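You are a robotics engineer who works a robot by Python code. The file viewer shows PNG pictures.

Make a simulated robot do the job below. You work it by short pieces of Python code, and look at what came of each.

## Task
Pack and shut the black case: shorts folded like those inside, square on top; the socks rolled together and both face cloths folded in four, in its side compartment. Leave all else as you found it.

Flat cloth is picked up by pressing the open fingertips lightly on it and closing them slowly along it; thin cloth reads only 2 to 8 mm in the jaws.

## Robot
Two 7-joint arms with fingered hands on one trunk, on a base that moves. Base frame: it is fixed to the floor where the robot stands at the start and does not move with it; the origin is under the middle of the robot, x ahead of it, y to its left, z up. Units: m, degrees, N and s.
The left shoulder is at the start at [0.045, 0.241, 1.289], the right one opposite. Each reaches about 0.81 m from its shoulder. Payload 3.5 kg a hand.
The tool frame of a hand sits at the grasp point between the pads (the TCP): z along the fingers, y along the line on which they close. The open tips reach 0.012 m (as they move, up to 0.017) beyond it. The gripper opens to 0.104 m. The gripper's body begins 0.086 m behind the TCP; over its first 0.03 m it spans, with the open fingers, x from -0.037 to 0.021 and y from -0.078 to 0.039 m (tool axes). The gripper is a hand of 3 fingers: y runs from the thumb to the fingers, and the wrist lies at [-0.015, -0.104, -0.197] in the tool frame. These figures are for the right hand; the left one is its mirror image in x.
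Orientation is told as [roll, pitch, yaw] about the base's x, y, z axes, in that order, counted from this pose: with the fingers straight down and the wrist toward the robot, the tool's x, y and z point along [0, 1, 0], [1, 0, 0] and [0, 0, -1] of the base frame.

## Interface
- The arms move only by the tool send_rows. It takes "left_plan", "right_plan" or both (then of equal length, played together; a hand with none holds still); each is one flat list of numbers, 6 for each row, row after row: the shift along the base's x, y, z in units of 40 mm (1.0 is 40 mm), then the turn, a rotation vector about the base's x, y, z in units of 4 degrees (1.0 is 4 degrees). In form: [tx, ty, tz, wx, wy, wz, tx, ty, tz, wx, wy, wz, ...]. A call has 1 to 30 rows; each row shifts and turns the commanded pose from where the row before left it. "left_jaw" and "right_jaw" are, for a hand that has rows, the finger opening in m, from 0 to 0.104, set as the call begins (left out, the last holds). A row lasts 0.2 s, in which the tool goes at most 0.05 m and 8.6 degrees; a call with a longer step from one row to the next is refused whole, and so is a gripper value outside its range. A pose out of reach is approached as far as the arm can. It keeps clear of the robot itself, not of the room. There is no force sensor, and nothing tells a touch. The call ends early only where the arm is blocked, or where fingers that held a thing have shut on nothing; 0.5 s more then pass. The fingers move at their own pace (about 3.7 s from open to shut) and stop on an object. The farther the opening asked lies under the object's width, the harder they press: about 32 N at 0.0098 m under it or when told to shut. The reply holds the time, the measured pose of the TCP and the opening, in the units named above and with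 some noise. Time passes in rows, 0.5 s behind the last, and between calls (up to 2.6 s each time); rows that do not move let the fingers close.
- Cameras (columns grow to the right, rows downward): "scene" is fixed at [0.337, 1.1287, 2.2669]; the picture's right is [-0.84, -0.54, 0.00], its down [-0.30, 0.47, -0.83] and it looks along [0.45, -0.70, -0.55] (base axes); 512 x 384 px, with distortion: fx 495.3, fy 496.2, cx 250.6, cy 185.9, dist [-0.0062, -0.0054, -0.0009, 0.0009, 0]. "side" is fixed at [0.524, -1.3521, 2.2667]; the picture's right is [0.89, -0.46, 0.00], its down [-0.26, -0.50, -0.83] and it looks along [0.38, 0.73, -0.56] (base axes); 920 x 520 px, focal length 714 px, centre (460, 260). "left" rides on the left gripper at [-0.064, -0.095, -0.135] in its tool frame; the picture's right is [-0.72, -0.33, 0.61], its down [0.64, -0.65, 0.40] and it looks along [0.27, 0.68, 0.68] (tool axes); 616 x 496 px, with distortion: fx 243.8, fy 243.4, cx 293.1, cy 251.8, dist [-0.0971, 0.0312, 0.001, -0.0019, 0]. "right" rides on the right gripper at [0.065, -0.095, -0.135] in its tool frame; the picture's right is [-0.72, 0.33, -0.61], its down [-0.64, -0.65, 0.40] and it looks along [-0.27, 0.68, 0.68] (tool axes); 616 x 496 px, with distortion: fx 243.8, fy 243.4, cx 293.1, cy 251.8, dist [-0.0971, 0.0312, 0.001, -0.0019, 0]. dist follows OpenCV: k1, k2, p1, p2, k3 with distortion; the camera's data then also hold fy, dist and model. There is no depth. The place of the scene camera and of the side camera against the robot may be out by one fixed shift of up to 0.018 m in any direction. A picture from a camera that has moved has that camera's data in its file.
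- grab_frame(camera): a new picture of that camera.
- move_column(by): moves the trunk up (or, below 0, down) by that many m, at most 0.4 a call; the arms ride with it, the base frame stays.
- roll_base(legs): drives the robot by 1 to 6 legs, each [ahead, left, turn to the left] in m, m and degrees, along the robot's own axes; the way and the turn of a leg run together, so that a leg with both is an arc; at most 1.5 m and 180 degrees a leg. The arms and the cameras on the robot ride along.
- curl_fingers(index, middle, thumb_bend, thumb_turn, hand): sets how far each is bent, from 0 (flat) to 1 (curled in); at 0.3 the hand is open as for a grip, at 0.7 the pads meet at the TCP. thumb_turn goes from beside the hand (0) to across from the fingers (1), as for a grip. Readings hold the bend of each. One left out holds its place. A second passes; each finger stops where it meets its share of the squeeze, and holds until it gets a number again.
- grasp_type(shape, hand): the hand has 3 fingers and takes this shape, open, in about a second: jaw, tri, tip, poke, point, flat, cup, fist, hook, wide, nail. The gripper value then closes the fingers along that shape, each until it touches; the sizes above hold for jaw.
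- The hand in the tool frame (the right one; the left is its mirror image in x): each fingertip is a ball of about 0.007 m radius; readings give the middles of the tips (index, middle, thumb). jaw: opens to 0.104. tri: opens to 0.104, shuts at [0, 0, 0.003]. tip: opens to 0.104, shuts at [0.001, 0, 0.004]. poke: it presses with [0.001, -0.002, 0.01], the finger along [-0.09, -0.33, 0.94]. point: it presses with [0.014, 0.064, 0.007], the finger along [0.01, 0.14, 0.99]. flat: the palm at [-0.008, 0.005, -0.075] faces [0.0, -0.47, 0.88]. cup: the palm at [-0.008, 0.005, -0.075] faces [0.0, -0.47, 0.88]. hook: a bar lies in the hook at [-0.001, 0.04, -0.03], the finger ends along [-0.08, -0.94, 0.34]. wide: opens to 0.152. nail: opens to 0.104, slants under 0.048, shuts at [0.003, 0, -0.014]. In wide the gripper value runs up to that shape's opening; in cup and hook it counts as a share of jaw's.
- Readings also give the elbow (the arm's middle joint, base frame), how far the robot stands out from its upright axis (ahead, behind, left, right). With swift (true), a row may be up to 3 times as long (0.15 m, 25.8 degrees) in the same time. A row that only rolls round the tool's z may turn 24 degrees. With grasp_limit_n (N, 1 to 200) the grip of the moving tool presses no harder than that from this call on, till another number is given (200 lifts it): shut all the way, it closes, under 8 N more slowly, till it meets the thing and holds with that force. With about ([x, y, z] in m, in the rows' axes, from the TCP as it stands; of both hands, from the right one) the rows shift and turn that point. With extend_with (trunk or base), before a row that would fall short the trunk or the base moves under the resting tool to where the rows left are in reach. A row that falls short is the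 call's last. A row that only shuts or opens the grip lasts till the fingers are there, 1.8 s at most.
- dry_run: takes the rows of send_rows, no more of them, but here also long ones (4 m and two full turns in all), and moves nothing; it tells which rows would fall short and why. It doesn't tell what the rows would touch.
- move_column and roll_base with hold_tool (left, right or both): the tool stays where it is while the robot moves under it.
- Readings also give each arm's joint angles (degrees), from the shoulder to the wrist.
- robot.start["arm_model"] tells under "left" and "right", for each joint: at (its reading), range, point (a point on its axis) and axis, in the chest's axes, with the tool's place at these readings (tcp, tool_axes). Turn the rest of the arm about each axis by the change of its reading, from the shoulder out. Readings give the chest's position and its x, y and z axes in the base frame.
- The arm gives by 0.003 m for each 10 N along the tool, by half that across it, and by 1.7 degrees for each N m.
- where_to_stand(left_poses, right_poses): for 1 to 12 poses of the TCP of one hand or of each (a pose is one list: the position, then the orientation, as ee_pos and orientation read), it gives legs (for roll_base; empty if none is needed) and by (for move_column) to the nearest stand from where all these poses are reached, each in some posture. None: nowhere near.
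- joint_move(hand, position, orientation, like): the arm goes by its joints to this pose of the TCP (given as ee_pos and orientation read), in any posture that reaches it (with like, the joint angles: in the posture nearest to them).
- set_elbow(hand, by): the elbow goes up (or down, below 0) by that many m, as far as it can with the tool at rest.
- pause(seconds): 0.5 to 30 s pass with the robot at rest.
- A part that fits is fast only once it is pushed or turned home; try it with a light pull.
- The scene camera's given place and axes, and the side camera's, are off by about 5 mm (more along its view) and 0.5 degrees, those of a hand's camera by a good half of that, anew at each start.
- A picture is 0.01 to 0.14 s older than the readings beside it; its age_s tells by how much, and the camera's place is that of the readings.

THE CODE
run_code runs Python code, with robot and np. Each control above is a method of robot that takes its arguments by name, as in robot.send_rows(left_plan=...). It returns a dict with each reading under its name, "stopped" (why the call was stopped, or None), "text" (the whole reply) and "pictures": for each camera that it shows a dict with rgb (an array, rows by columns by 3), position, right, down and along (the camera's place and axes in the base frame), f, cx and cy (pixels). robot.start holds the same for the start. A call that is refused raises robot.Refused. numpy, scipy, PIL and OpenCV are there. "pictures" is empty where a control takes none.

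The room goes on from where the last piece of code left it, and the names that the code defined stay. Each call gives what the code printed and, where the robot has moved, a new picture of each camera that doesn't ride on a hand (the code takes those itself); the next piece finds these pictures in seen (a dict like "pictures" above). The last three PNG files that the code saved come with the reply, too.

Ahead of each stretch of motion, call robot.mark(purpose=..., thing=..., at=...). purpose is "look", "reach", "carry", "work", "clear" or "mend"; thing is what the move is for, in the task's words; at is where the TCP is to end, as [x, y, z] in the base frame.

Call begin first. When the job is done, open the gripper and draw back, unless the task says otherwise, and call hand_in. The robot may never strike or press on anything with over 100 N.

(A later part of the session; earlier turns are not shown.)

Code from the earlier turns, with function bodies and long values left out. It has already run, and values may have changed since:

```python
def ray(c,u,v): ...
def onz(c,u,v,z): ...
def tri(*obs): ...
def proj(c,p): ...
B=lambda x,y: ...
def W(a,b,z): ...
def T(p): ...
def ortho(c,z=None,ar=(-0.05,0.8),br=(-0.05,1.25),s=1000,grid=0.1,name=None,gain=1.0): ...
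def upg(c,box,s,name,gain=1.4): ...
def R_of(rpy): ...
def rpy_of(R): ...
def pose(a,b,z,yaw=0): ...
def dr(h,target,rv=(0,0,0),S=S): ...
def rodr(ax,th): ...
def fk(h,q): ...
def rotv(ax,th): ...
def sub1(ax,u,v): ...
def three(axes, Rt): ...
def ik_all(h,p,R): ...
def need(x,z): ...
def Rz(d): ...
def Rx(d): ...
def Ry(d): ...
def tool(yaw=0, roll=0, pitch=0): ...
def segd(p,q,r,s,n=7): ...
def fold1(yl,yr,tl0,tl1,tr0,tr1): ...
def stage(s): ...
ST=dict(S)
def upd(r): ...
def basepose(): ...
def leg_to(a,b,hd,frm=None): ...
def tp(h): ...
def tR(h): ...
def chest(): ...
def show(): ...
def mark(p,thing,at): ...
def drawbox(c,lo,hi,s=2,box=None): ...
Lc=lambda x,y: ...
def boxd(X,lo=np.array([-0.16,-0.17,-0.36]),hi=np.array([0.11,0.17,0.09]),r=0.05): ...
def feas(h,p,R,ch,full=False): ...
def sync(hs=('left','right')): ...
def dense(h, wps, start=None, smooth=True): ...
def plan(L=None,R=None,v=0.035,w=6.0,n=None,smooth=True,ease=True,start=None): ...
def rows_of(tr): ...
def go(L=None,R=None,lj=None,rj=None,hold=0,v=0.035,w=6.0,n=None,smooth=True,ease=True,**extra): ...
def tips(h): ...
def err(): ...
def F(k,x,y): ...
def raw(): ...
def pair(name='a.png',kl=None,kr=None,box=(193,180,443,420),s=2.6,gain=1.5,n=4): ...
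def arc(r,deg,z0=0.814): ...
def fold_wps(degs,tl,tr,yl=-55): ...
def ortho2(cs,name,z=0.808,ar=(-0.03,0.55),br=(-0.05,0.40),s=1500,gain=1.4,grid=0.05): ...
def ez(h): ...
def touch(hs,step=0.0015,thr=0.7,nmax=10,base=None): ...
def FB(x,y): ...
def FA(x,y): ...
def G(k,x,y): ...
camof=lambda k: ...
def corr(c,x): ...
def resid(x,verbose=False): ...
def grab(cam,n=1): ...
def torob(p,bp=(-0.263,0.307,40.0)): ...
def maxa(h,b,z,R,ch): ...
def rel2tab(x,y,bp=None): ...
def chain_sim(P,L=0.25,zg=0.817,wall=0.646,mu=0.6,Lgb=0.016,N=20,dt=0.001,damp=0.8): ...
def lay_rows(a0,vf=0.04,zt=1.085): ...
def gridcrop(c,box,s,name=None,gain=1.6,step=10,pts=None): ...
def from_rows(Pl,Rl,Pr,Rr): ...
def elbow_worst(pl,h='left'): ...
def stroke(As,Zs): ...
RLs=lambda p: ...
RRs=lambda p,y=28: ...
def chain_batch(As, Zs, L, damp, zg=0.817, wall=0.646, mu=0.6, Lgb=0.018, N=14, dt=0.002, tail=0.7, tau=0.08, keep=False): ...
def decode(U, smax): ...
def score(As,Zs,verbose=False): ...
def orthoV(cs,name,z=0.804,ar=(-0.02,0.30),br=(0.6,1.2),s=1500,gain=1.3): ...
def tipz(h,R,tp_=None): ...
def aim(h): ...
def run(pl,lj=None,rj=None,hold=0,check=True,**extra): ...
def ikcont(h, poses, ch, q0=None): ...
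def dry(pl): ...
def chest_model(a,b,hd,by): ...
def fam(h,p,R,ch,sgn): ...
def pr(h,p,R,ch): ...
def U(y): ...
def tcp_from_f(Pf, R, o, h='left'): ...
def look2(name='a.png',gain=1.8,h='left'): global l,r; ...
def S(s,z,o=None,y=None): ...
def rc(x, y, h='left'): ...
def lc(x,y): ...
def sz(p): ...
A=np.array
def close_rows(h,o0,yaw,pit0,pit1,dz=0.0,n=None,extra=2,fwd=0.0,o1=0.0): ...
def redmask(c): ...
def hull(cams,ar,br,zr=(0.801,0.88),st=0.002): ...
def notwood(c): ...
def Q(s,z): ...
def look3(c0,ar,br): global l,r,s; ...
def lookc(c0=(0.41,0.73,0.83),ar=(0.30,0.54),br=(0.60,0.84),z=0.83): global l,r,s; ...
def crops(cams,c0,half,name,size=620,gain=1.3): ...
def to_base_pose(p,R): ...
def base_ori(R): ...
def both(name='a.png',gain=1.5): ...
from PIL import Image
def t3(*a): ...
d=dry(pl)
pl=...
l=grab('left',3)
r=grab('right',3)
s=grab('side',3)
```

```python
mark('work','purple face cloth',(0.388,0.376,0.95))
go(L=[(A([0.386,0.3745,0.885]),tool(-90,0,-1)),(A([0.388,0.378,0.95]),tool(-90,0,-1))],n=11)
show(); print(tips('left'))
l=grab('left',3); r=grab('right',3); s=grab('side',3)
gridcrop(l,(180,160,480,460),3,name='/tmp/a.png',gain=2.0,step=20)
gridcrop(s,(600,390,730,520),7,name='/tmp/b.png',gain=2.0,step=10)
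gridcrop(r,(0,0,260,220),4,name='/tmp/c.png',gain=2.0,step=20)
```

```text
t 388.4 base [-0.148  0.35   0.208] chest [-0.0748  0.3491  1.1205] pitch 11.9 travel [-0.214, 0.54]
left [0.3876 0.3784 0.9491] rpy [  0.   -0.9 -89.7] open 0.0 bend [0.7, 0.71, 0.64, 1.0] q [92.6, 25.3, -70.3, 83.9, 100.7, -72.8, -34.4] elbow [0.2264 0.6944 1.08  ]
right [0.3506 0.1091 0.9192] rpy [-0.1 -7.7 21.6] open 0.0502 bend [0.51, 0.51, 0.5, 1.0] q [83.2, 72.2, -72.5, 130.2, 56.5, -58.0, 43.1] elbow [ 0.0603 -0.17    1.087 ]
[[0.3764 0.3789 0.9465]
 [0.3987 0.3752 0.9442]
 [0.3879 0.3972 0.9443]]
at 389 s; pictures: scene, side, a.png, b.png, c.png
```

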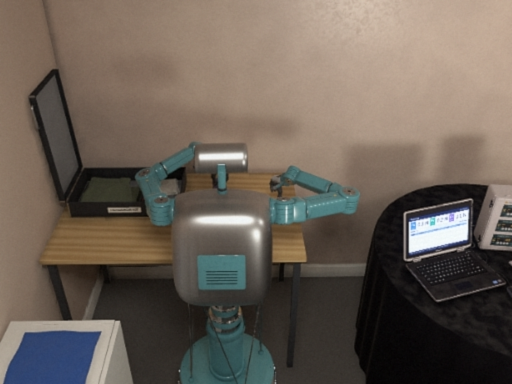

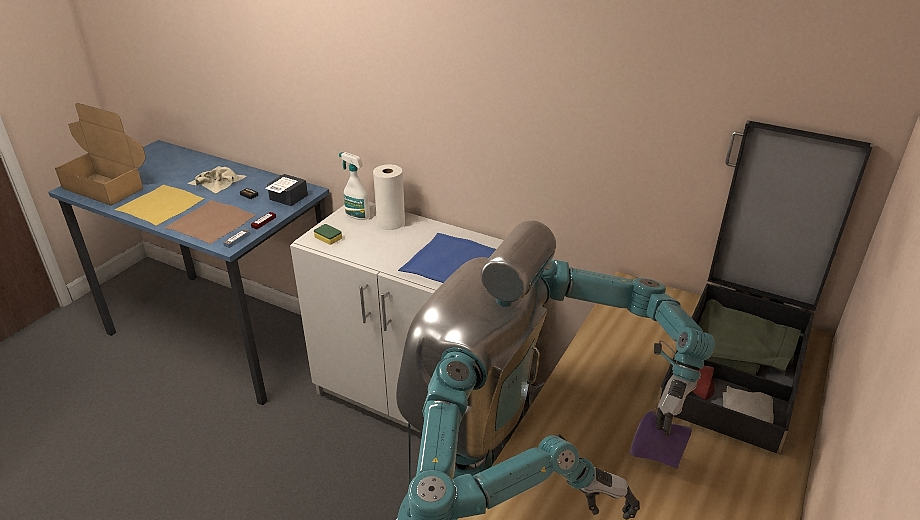

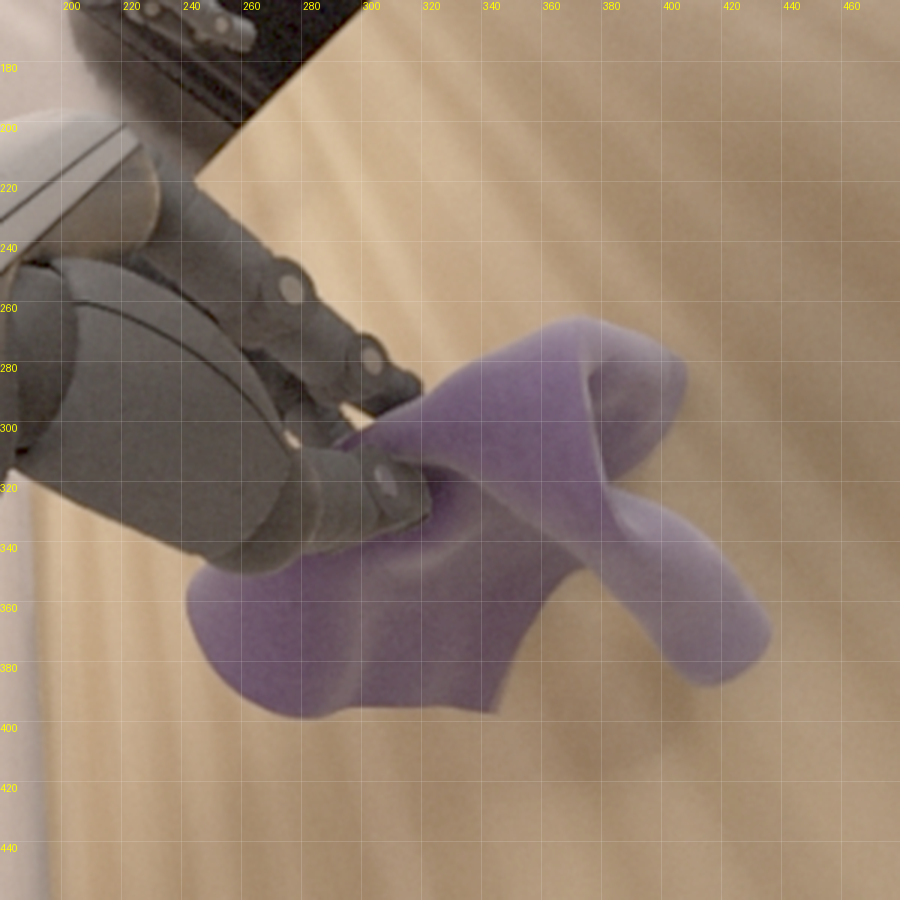

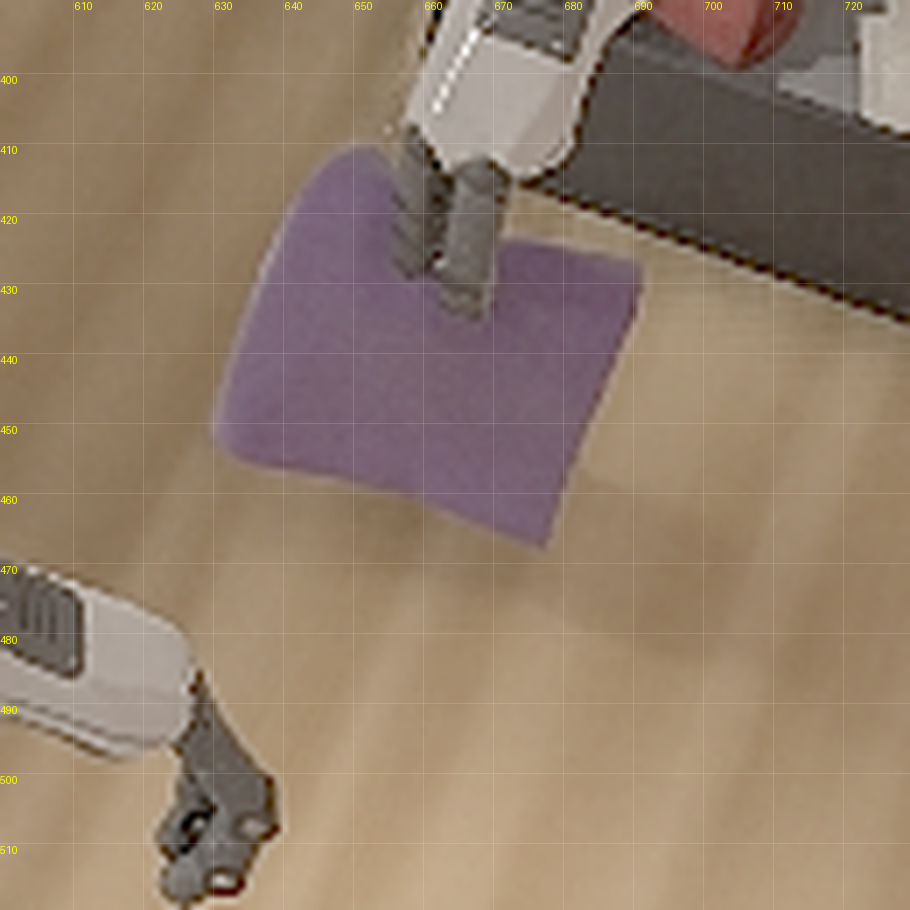

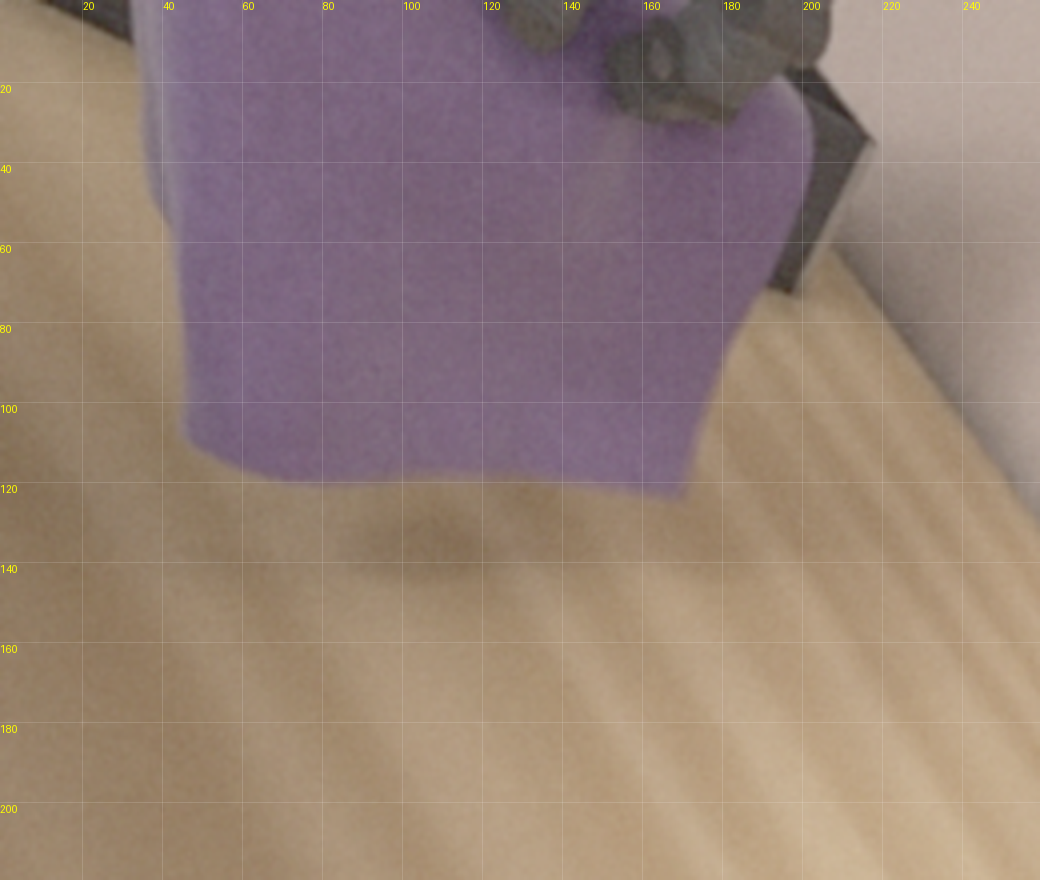

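```python
P=tp('left')
pts={'far fold':t3((s,630.5,453),(r,48,111),(l,403,287))[0],'far free':t3((s,677.5,467.5),(r,170,124))[0]}
for z in (0.83,0.84,0.85):
    print(z,'near fold',np.round(T(onz(l,428,380,z))-P,3),'near free',np.round(T(onz(l,345,397,z))-P,3))
for k,v in pts.items(): print(k,v,np.round(v-P,3))
print('ridge free end',t3((s,689,428),(l,245,365))[0]-P,'apex',t3((s,649,412),(l,378,310))[0]-P)
```

```text
0.83 near fold [-0.025  0.067 -0.119] near free [ 0.055  0.045 -0.119]
0.84 near fold [-0.027  0.069 -0.109] near free [ 0.05   0.047 -0.109]
0.85 near fold [-0.028  0.07  -0.099] near free [ 0.045  0.049 -0.099]
far fold [0.327 0.365 0.834] [-0.061 -0.013 -0.115]
far free [0.444 0.363 0.842] [ 0.056 -0.015 -0.107]
ridge free end [0.0564 0.0206 0.0069] apex [-0.0436  0.0366 -0.0061]
at 389 s; pictures: none, as the robot has not moved
```

```python
pl=plan(L=[(A([0.405,0.425,1.012]),tool(-72,0,-2)),(A([0.445,0.53,1.036]),tool(-36,0,-4)),(A([0.475,0.645,1.03]),tool(0,0,-5)),(A([0.482,0.682,0.992]),tool(14,0,-5))],v=0.028,w=6.0)
d=dry(pl); print(d, elbow_worst(pl).max())
mark('carry','purple face cloth',(0.482,0.682,0.992))
run(pl,hold=1)
show(); print(tips('left'))
l=grab('left',3); s=grab('side',3); sc=grab('scene',3)
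gridcrop(l,(200,220,480,480),4,name='/tmp/a.png',gain=2.0,step=20)
gridcrop(s,(660,310,800,450),6,name='/tmp/b.png',gain=1.8,step=10)
gridcrop(sc,(110,130,220,240),8,name='/tmp/c.png',gain=1.6,step=10)
```

```text
every row is in reach 0.826
t 396.2 base [-0.148  0.35   0.208] chest [-0.0745  0.349   1.1196] pitch 12.0 travel [-0.214, 0.54]
left [0.4816 0.6827 0.9906] rpy [-0.1 -4.9 14.3] open 0.0 bend [0.72, 0.7, 0.67, 1.0] q [100.9, 56.1, -76.8, 97.1, 56.8, -77.6, 55.3] elbow [0.1364 0.824  1.118 ]
right [0.3506 0.1092 0.9192] rpy [-0.1 -7.8 21.6] open 0.0502 bend [0.51, 0.51, 0.5, 1.0] q [86.5, 72.5, -76.0, 130.3, 56.7, -57.2, 43.8] elbow [ 0.0598 -0.1709  1.091 ]
[[0.4812 0.6785 0.9881]
 [0.4818 0.6959 0.9853]
 [0.4621 0.6888 0.986 ]]
at 397 s; pictures: scene, side, a.png, b.png, c.png
```

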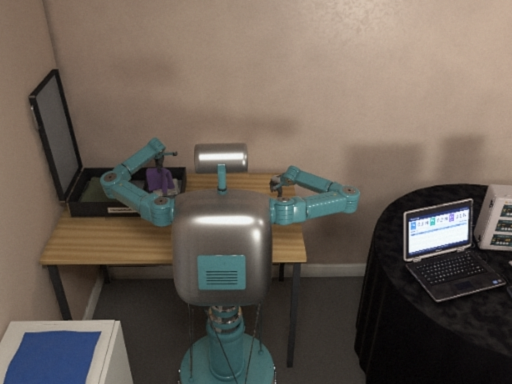

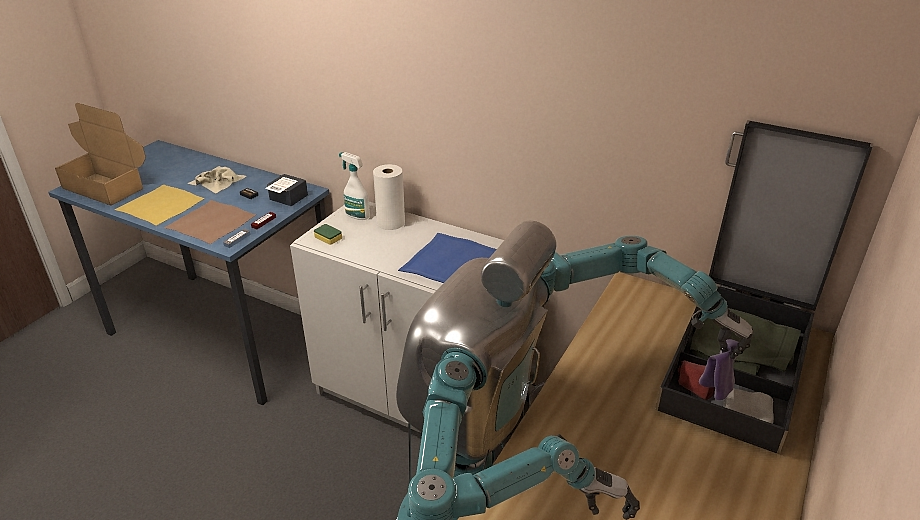

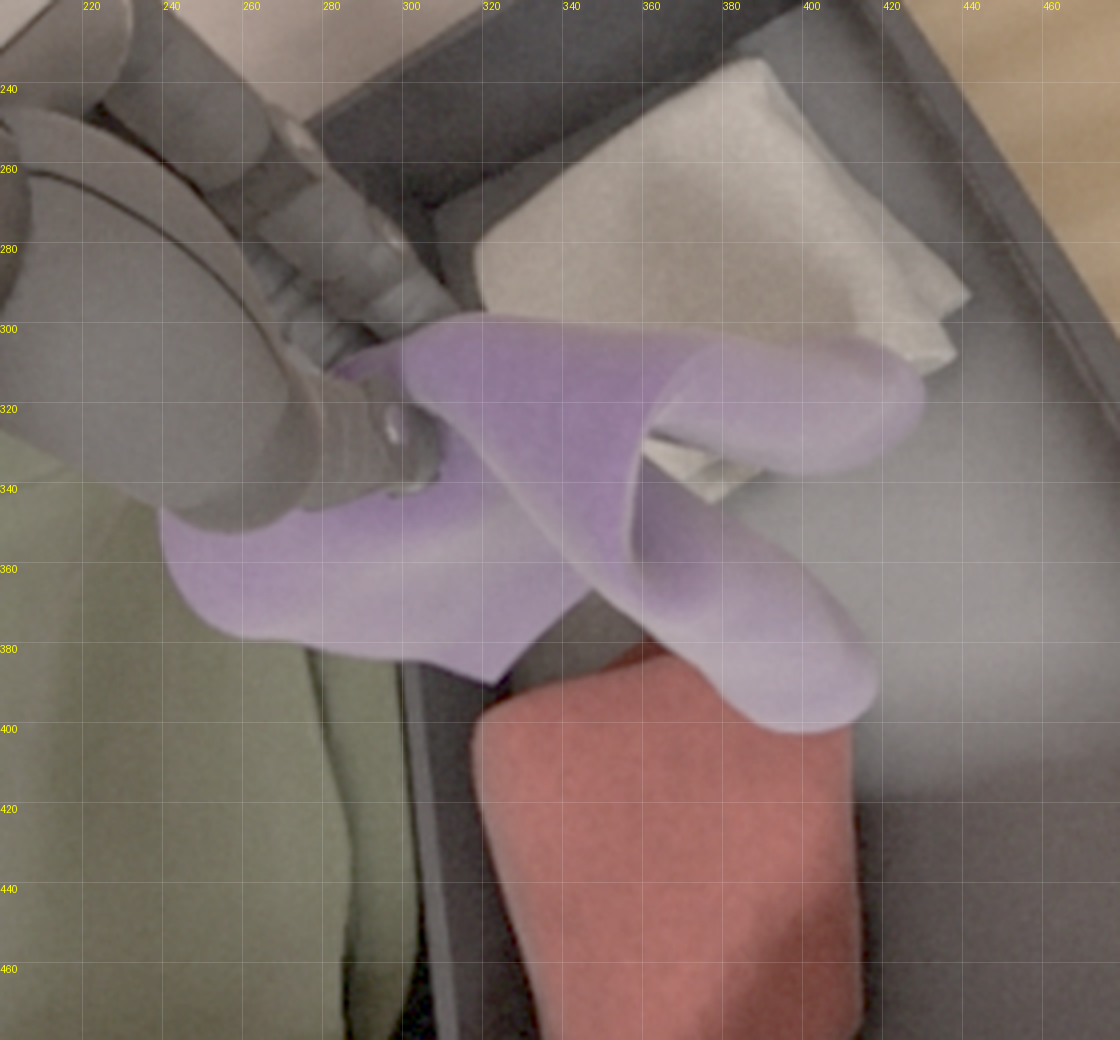

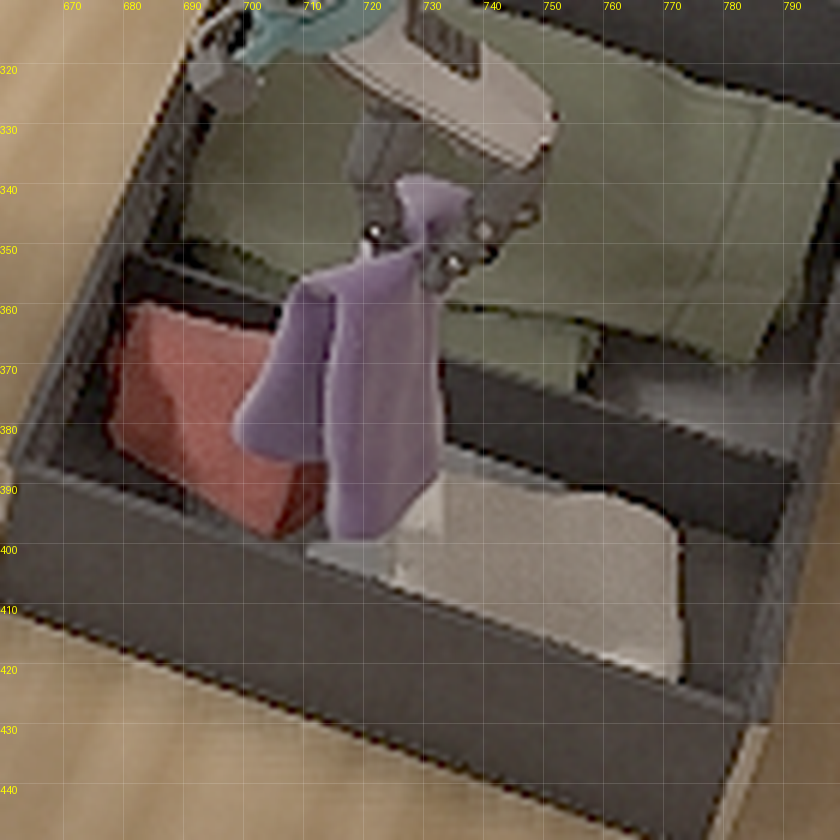

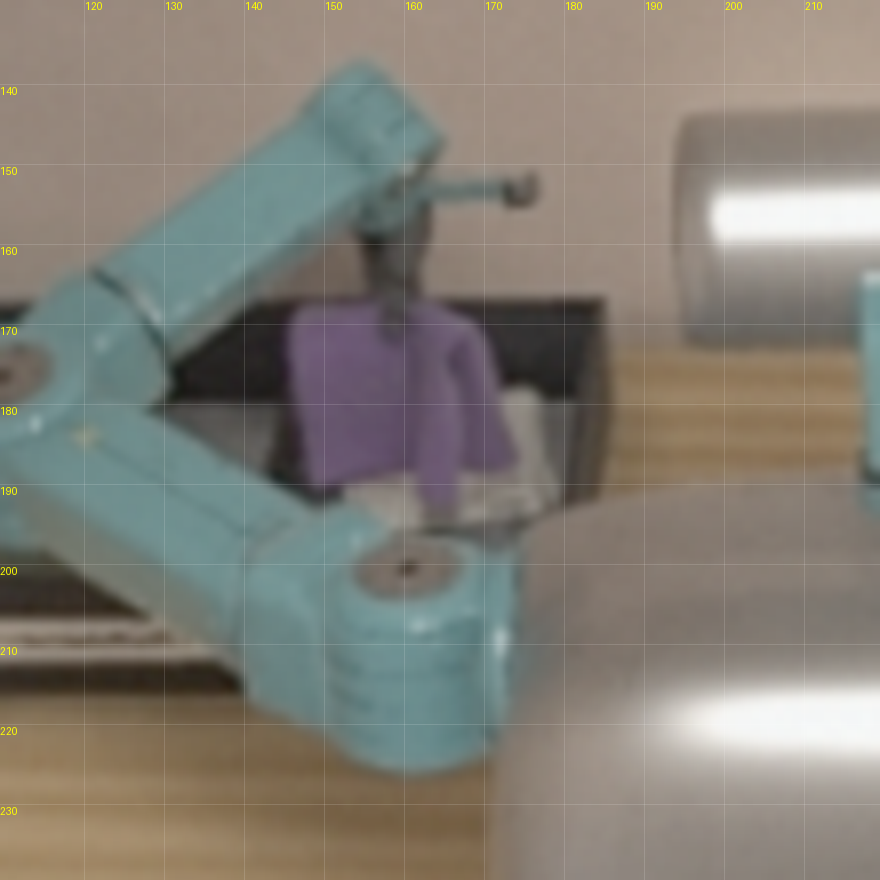

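```python
P=tp('left')
o={'near fold':t3((sc,164.5,192.5),(s,700.5,383),(l,411,396)),'far fold':t3((sc,173,187),(s,717,398),(l,426,320)),'near free':t3((sc,148.8,190.5),(l,323,390)),'apex':t3((sc,166,171),(s,710,358),(l,358,345))}
for k,v in o.items(): print(k,v,np.round(v[0]-P,3))
print('far mid', np.round(T(onz(s,732,389,0.872)),3), np.round(T(onz(s,725,396,0.872)),3))
print('white corners', t3((s,771.5,422),(l,388,236))[0], t3((s,723,391.5),(l,377,344.5))[0], t3((s,770,398),(l,319,281))[0])
```

```text
near fold (array([0.423, 0.661, 0.877]), [0.0043, 0.0026, 0.0024]) [-0.059 -0.022 -0.114]
far fold (array([0.477, 0.625, 0.876]), [0.0033, 0.0021, 0.0017]) [-0.005 -0.058 -0.115]
near free (array([0.444, 0.746, 0.879]), [0.0009, 0.0009]) [-0.038  0.063 -0.112]
apex (array([0.436, 0.644, 0.993]), [0.0063, 0.0083, 0.0021]) [-0.046 -0.039  0.002]
far mid [0.504 0.682 0.872] [0.493 0.645 0.872]
white corners [0.617 0.63  0.845] [0.482 0.687 0.847] [0.605 0.751 0.83 ]
at 397 s; pictures: none, as the robot has not moved
```

```python
dn=[(A([0.482,0.683,0.98]),tool(38,0,-4)),(A([0.483,0.684,0.961]),tool(47,0,-4)),(A([0.49,0.684,0.94]),tool(47,0,-4)),(A([0.52,0.684,0.922]),tool(47,0,-4)),(A([0.554,0.684,0.90]),tool(46,0,-4)),(A([0.587,0.683,0.875]),tool(44,0,-4)),(A([0.61,0.682,0.859]),tool(42,0,-4))]
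p_=plan(L=dn,v=0.016,w=5); d=dry(p_); print(d, len(p_['left'][0]))
mark('carry','purple face cloth',(0.61,0.682,0.859))
run(p_)
show(); print(tips('left'),ez('left'))
l=grab('left',3); s=grab('side',3); sc=grab('scene',3)
gridcrop(l,(160,220,500,496),3,name='/tmp/a.png',gain=2.0,step=20)
gridcrop(s,(670,330,810,450),7,name='/tmp/b.png',gain=1.7,step=10)
ortho2([s,l],'/tmp/c.png',z=0.838,ar=(0.40,0.68),br=(0.56,0.82),s=2200,gain=1.8)
```

```text
every row is in reach 22
t 402.3 base [-0.148  0.35   0.208] chest [-0.075   0.3491  1.1207] pitch 11.9 travel [-0.214, 0.54]
left [0.6088 0.6823 0.858 ] rpy [-0.2 -3.8 42.3] open 0.0 bend [0.72, 0.7, 0.67, 1.0] q [92.2, 18.5, -80.2, 33.8, 42.4, -66.0, 66.5] elbow [0.2363 0.6582 1.072 ]
right [0.3504 0.1092 0.9193] rpy [-0.1 -7.8 21.6] open 0.0502 bend [0.51, 0.51, 0.5, 1.0] q [86.3, 72.4, -76.1, 130.2, 56.5, -57.1, 43.8] elbow [ 0.0598 -0.1709  1.092 ]
[[0.609  0.677  0.8563]
 [0.6027 0.694  0.8526]
 [0.5876 0.6795 0.8536]] -0.9999999999998899
at 403 s; pictures: scene, side, a.png, b.png, c.png
```

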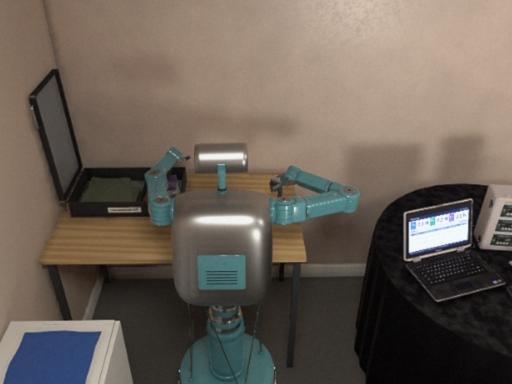

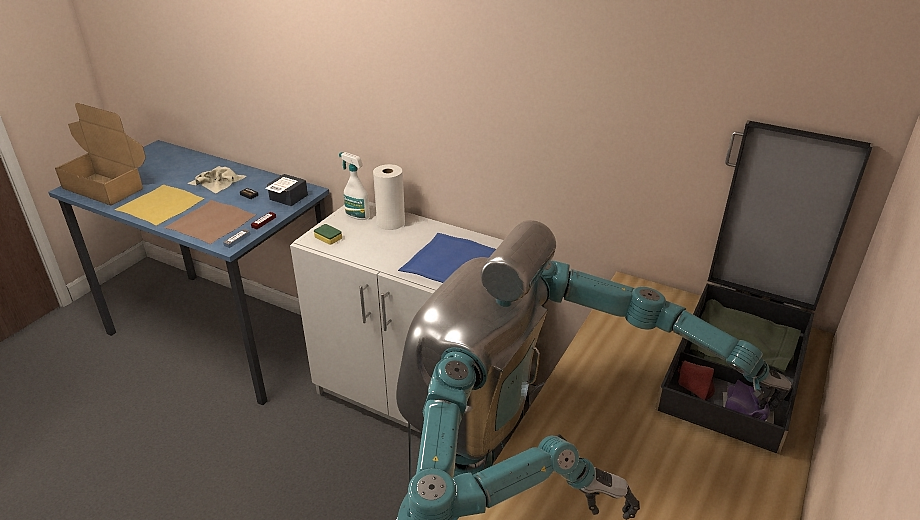

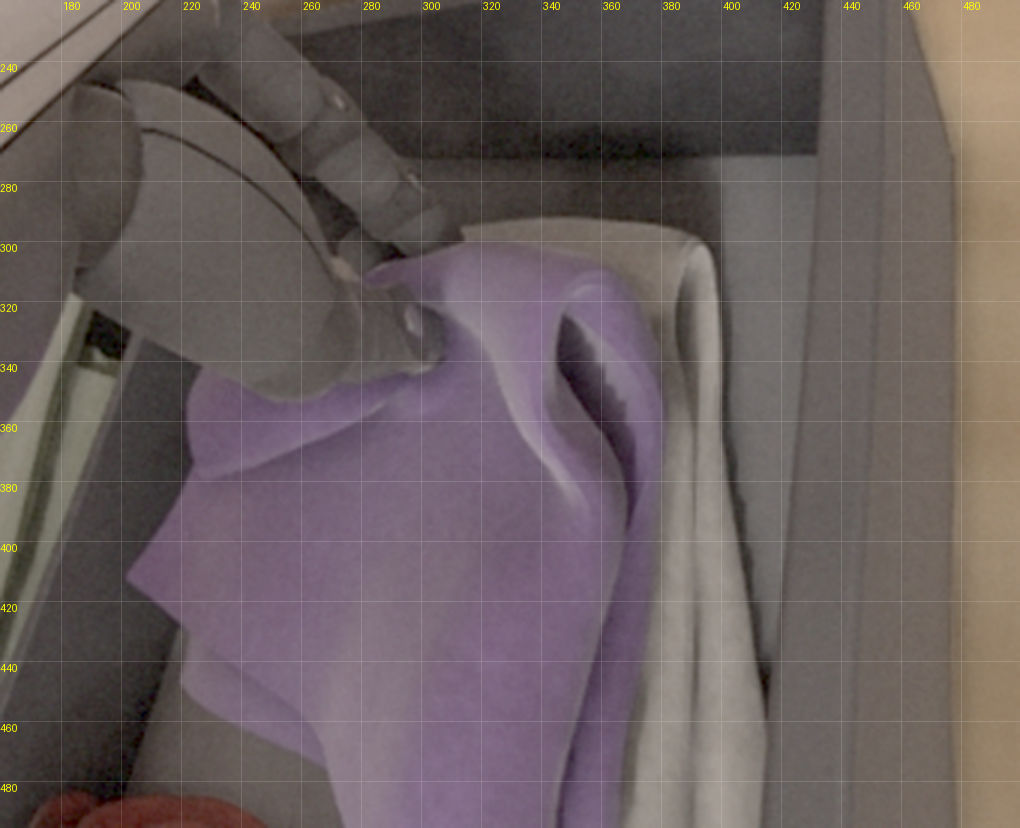

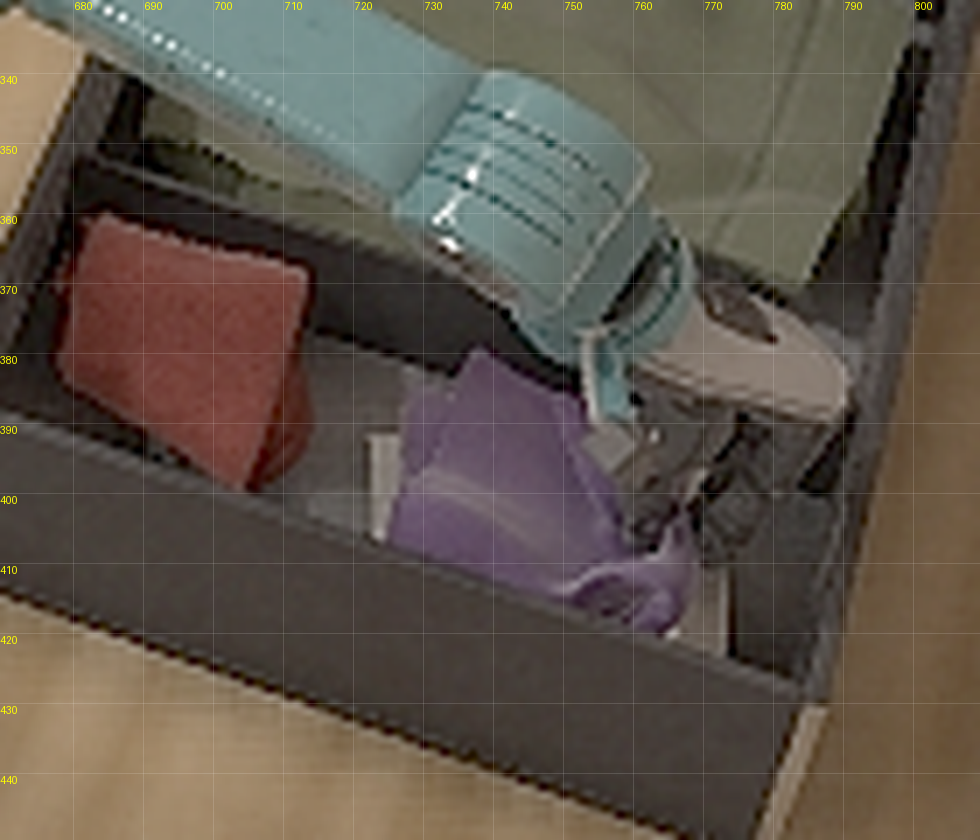

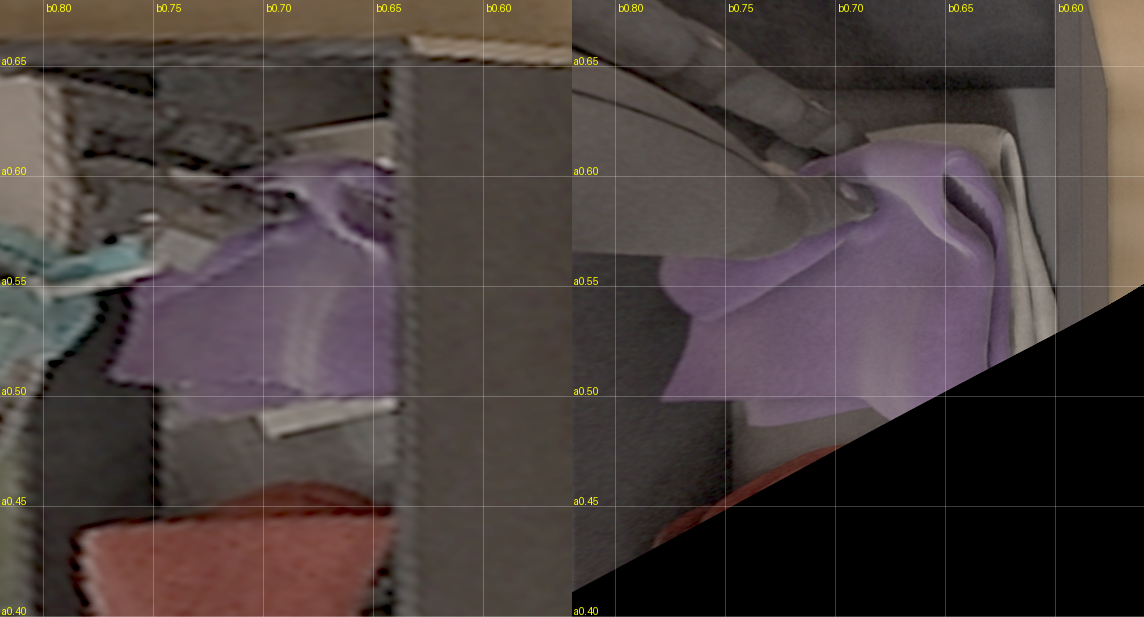

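```python
mark('work','purple face cloth',(0.607,0.68,0.864))
go(L=[(A([0.607,0.68,0.864]),tool(18,0,-4))],n=6)
show(); print(tips('left'),ez('left'))
l=grab('left',3); s=grab('side',3)
gridcrop(l,(160,220,500,496),3,name='/tmp/a.png',gain=2.0,step=20)
gridcrop(s,(670,330,810,450),7,name='/tmp/b.png',gain=1.7,step=10)
ortho2([s,l],'/tmp/c.png',z=0.838,ar=(0.40,0.68),br=(0.56,0.82),s=2200,gain=1.8)
```

```text
t 404.2 base [-0.148  0.35   0.208] chest [-0.0749  0.349   1.1205] pitch 11.9 travel [-0.214, 0.54]
left [0.6063 0.6808 0.8631] rpy [ 0.  -3.9 18.1] open 0.0 bend [0.72, 0.7, 0.67, 1.0] q [91.1, 29.9, -79.6, 48.1, 52.1, -55.6, 44.9] elbow [0.2161 0.7153 1.07  ]
right [0.3505 0.109  0.9192] rpy [-0.1 -7.8 21.6] open 0.0502 bend [0.51, 0.51, 0.5, 1.0] q [86.3, 72.5, -76.1, 130.2, 56.6, -57.1, 43.8] elbow [ 0.0598 -0.1709  1.092 ]
[[0.6062 0.6767 0.8609]
 [0.6055 0.694  0.8577]
 [0.5863 0.6849 0.8597]] -0.9000000000000119
at 404 s; pictures: scene, side, a.png, b.png, c.png
```

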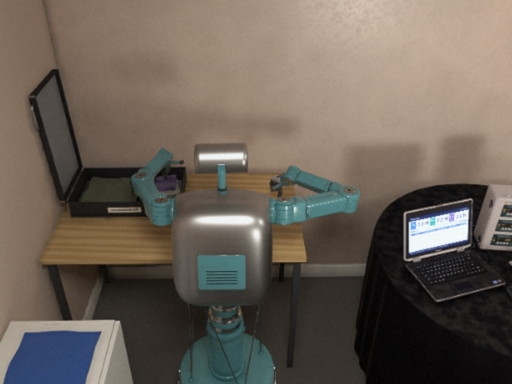

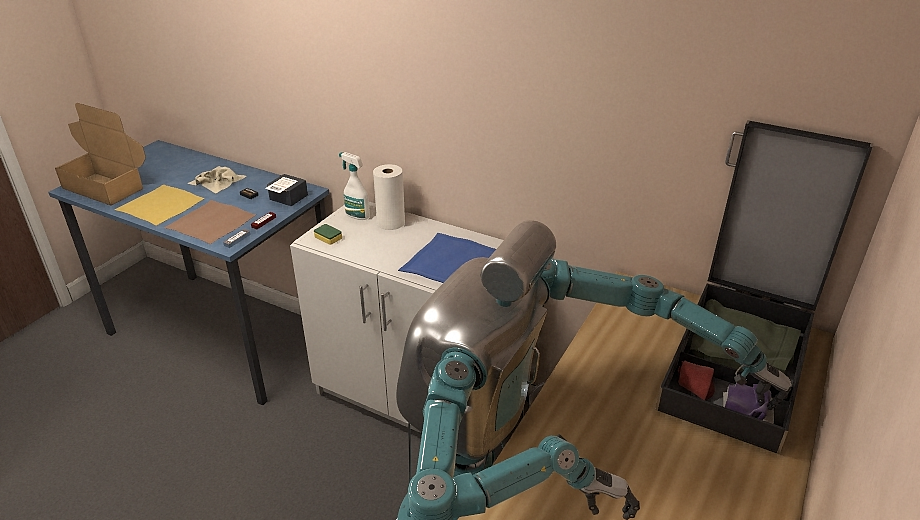

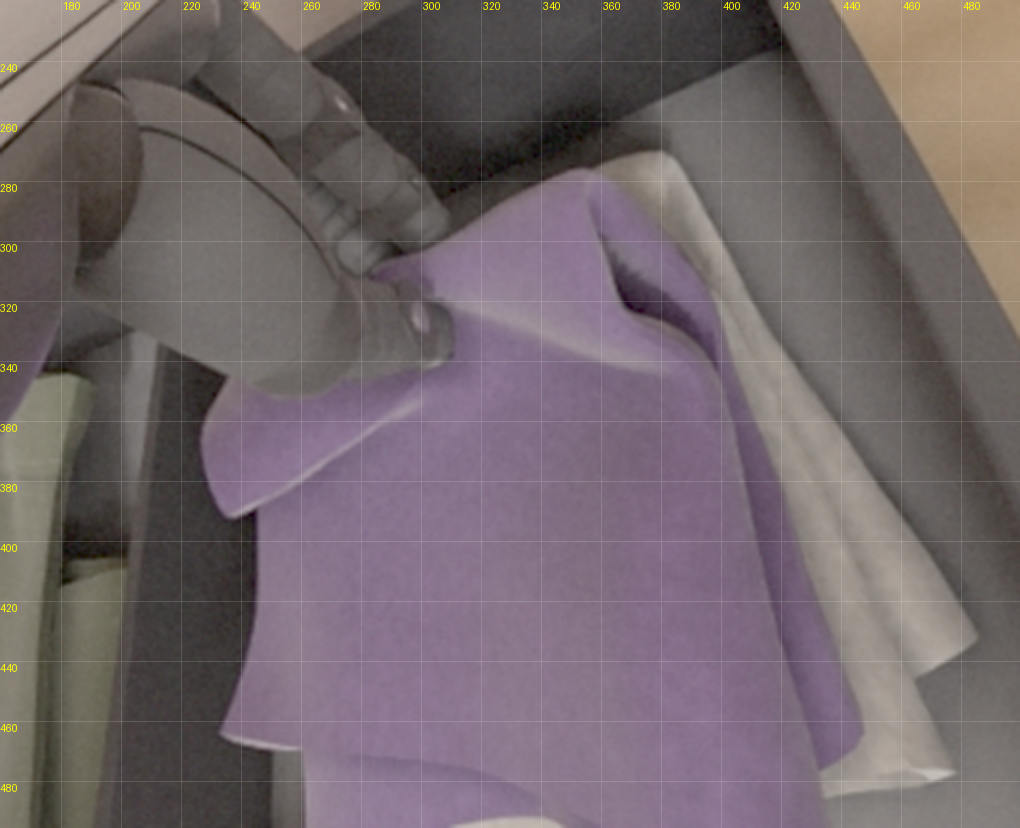

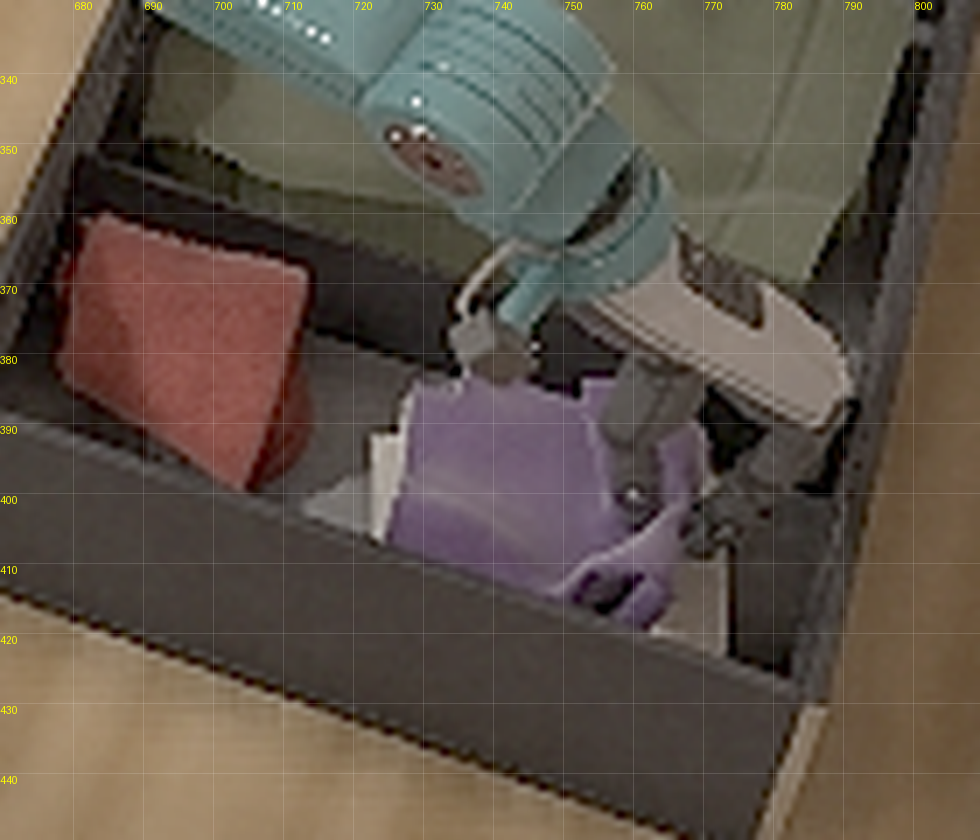

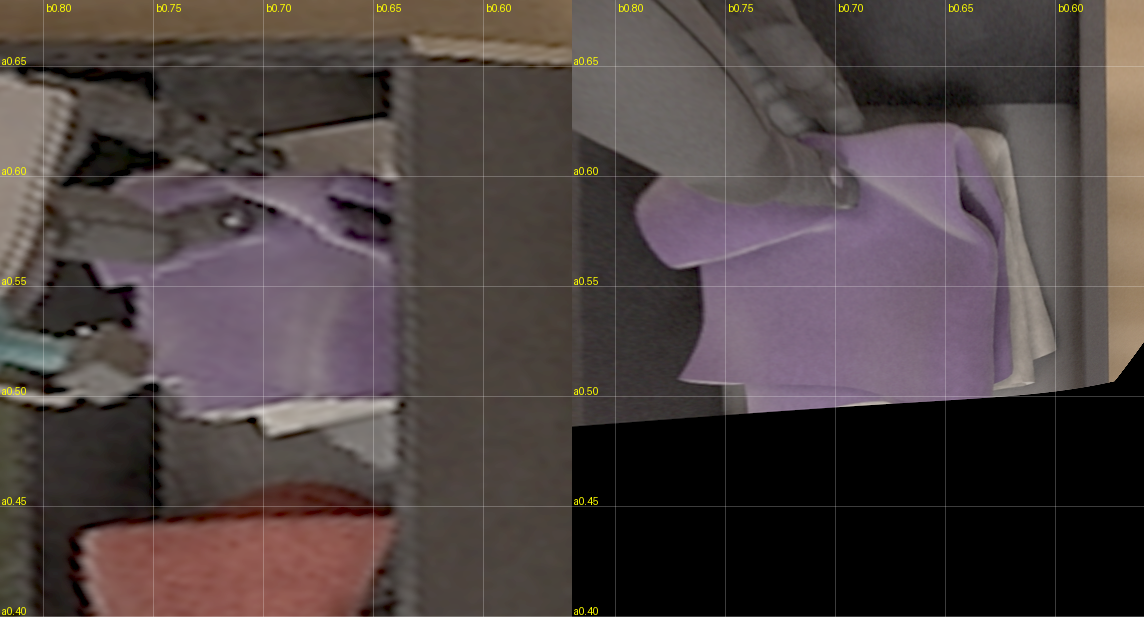

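```python
mark('clear','purple face cloth',(0.60,0.68,0.92))
go(L=[(A([0.607,0.68,0.868]),tool(18,0,-10))],n=5,lj=0.032)
print(ST['left_opening'], tips('left'))
go(L=[(A([0.615,0.68,0.888]),tool(18,0,-13)),(A([0.605,0.682,0.925]),tool(14,0,-15))],n=6)
show()
l=grab('left',3); s=grab('side',3)
gridcrop(l,(160,220,500,496),3,name='/tmp/a.png',gain=2.0,step=20)
gridcrop(s,(670,330,810,450),7,name='/tmp/b.png',gain=1.7,step=10)
ortho2([s,l],'/tmp/c.png',z=0.838,ar=(0.40,0.68),br=(0.56,0.82),s=2200,gain=1.8)
```

```text
0.033 [[0.6302 0.6818 0.866 ]
 [0.625  0.6979 0.8668]
 [0.5847 0.6729 0.8598]]
t 407.5 base [-0.148  0.35   0.208] chest [-0.0746  0.3491  1.1198] pitch 11.9 travel [-0.214, 0.54]
left [0.6046 0.6827 0.9247] rpy [  0.  -14.9  14.1] open 0.033 bend [0.58, 0.58, 0.58, 1.0] q [94.1, 39.9, -81.2, 67.4, 43.6, -54.5, 53.8] elbow [0.1924 0.7616 1.086 ]
right [0.3505 0.1092 0.9193] rpy [-0.1 -7.8 21.6] open 0.0502 bend [0.51, 0.51, 0.5, 1.0] q [86.5, 72.5, -76.0, 130.3, 56.7, -57.2, 43.8] elbow [ 0.0598 -0.1709  1.091 ]
at 408 s; pictures: scene, side, a.png, b.png, c.png
```

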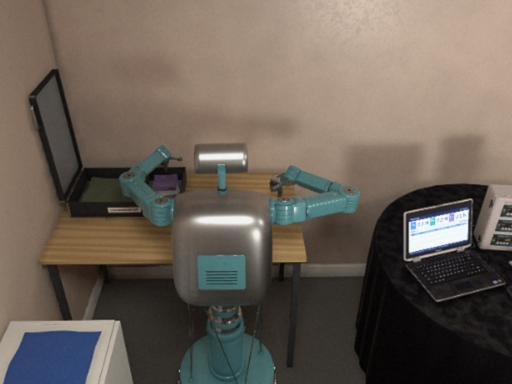

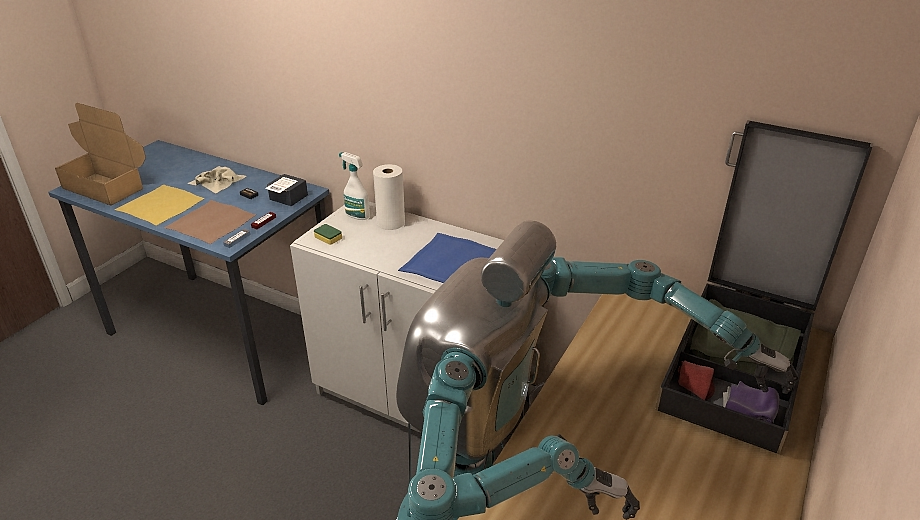

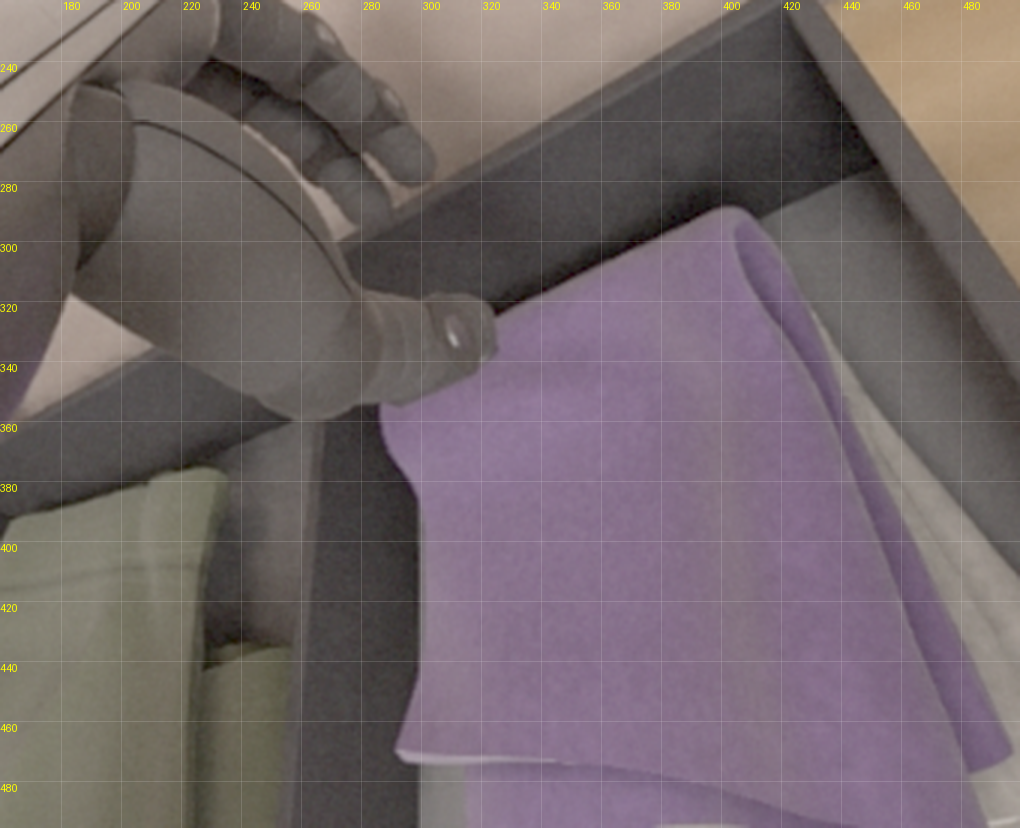

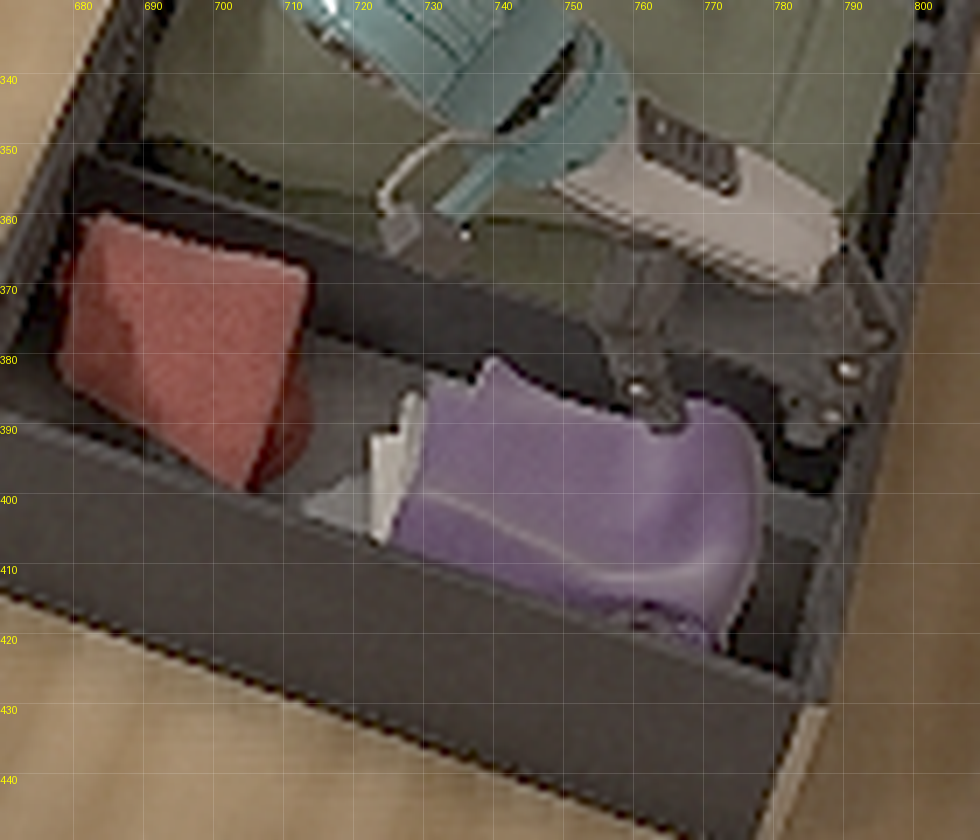

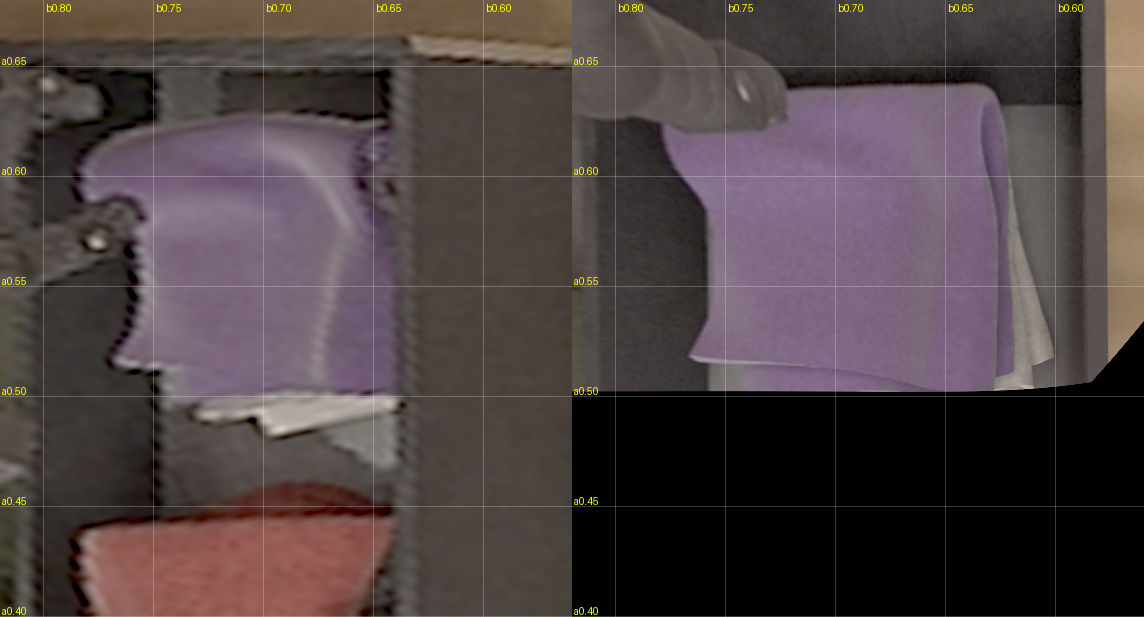

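```python
s=grab('side',6); sc=grab('scene',6)
gridcrop(s,(690,105,890,330),5,name='/tmp/a.png',gain=1.6,step=10)
gridcrop(sc,(15,60,115,230),7,name='/tmp/b.png',gain=1.6,step=10)
gridcrop(s,(650,270,840,460),6,name='/tmp/c.png',gain=1.6,step=10)
```

```text
at 408 s; pictures: a.png, b.png, c.png
```

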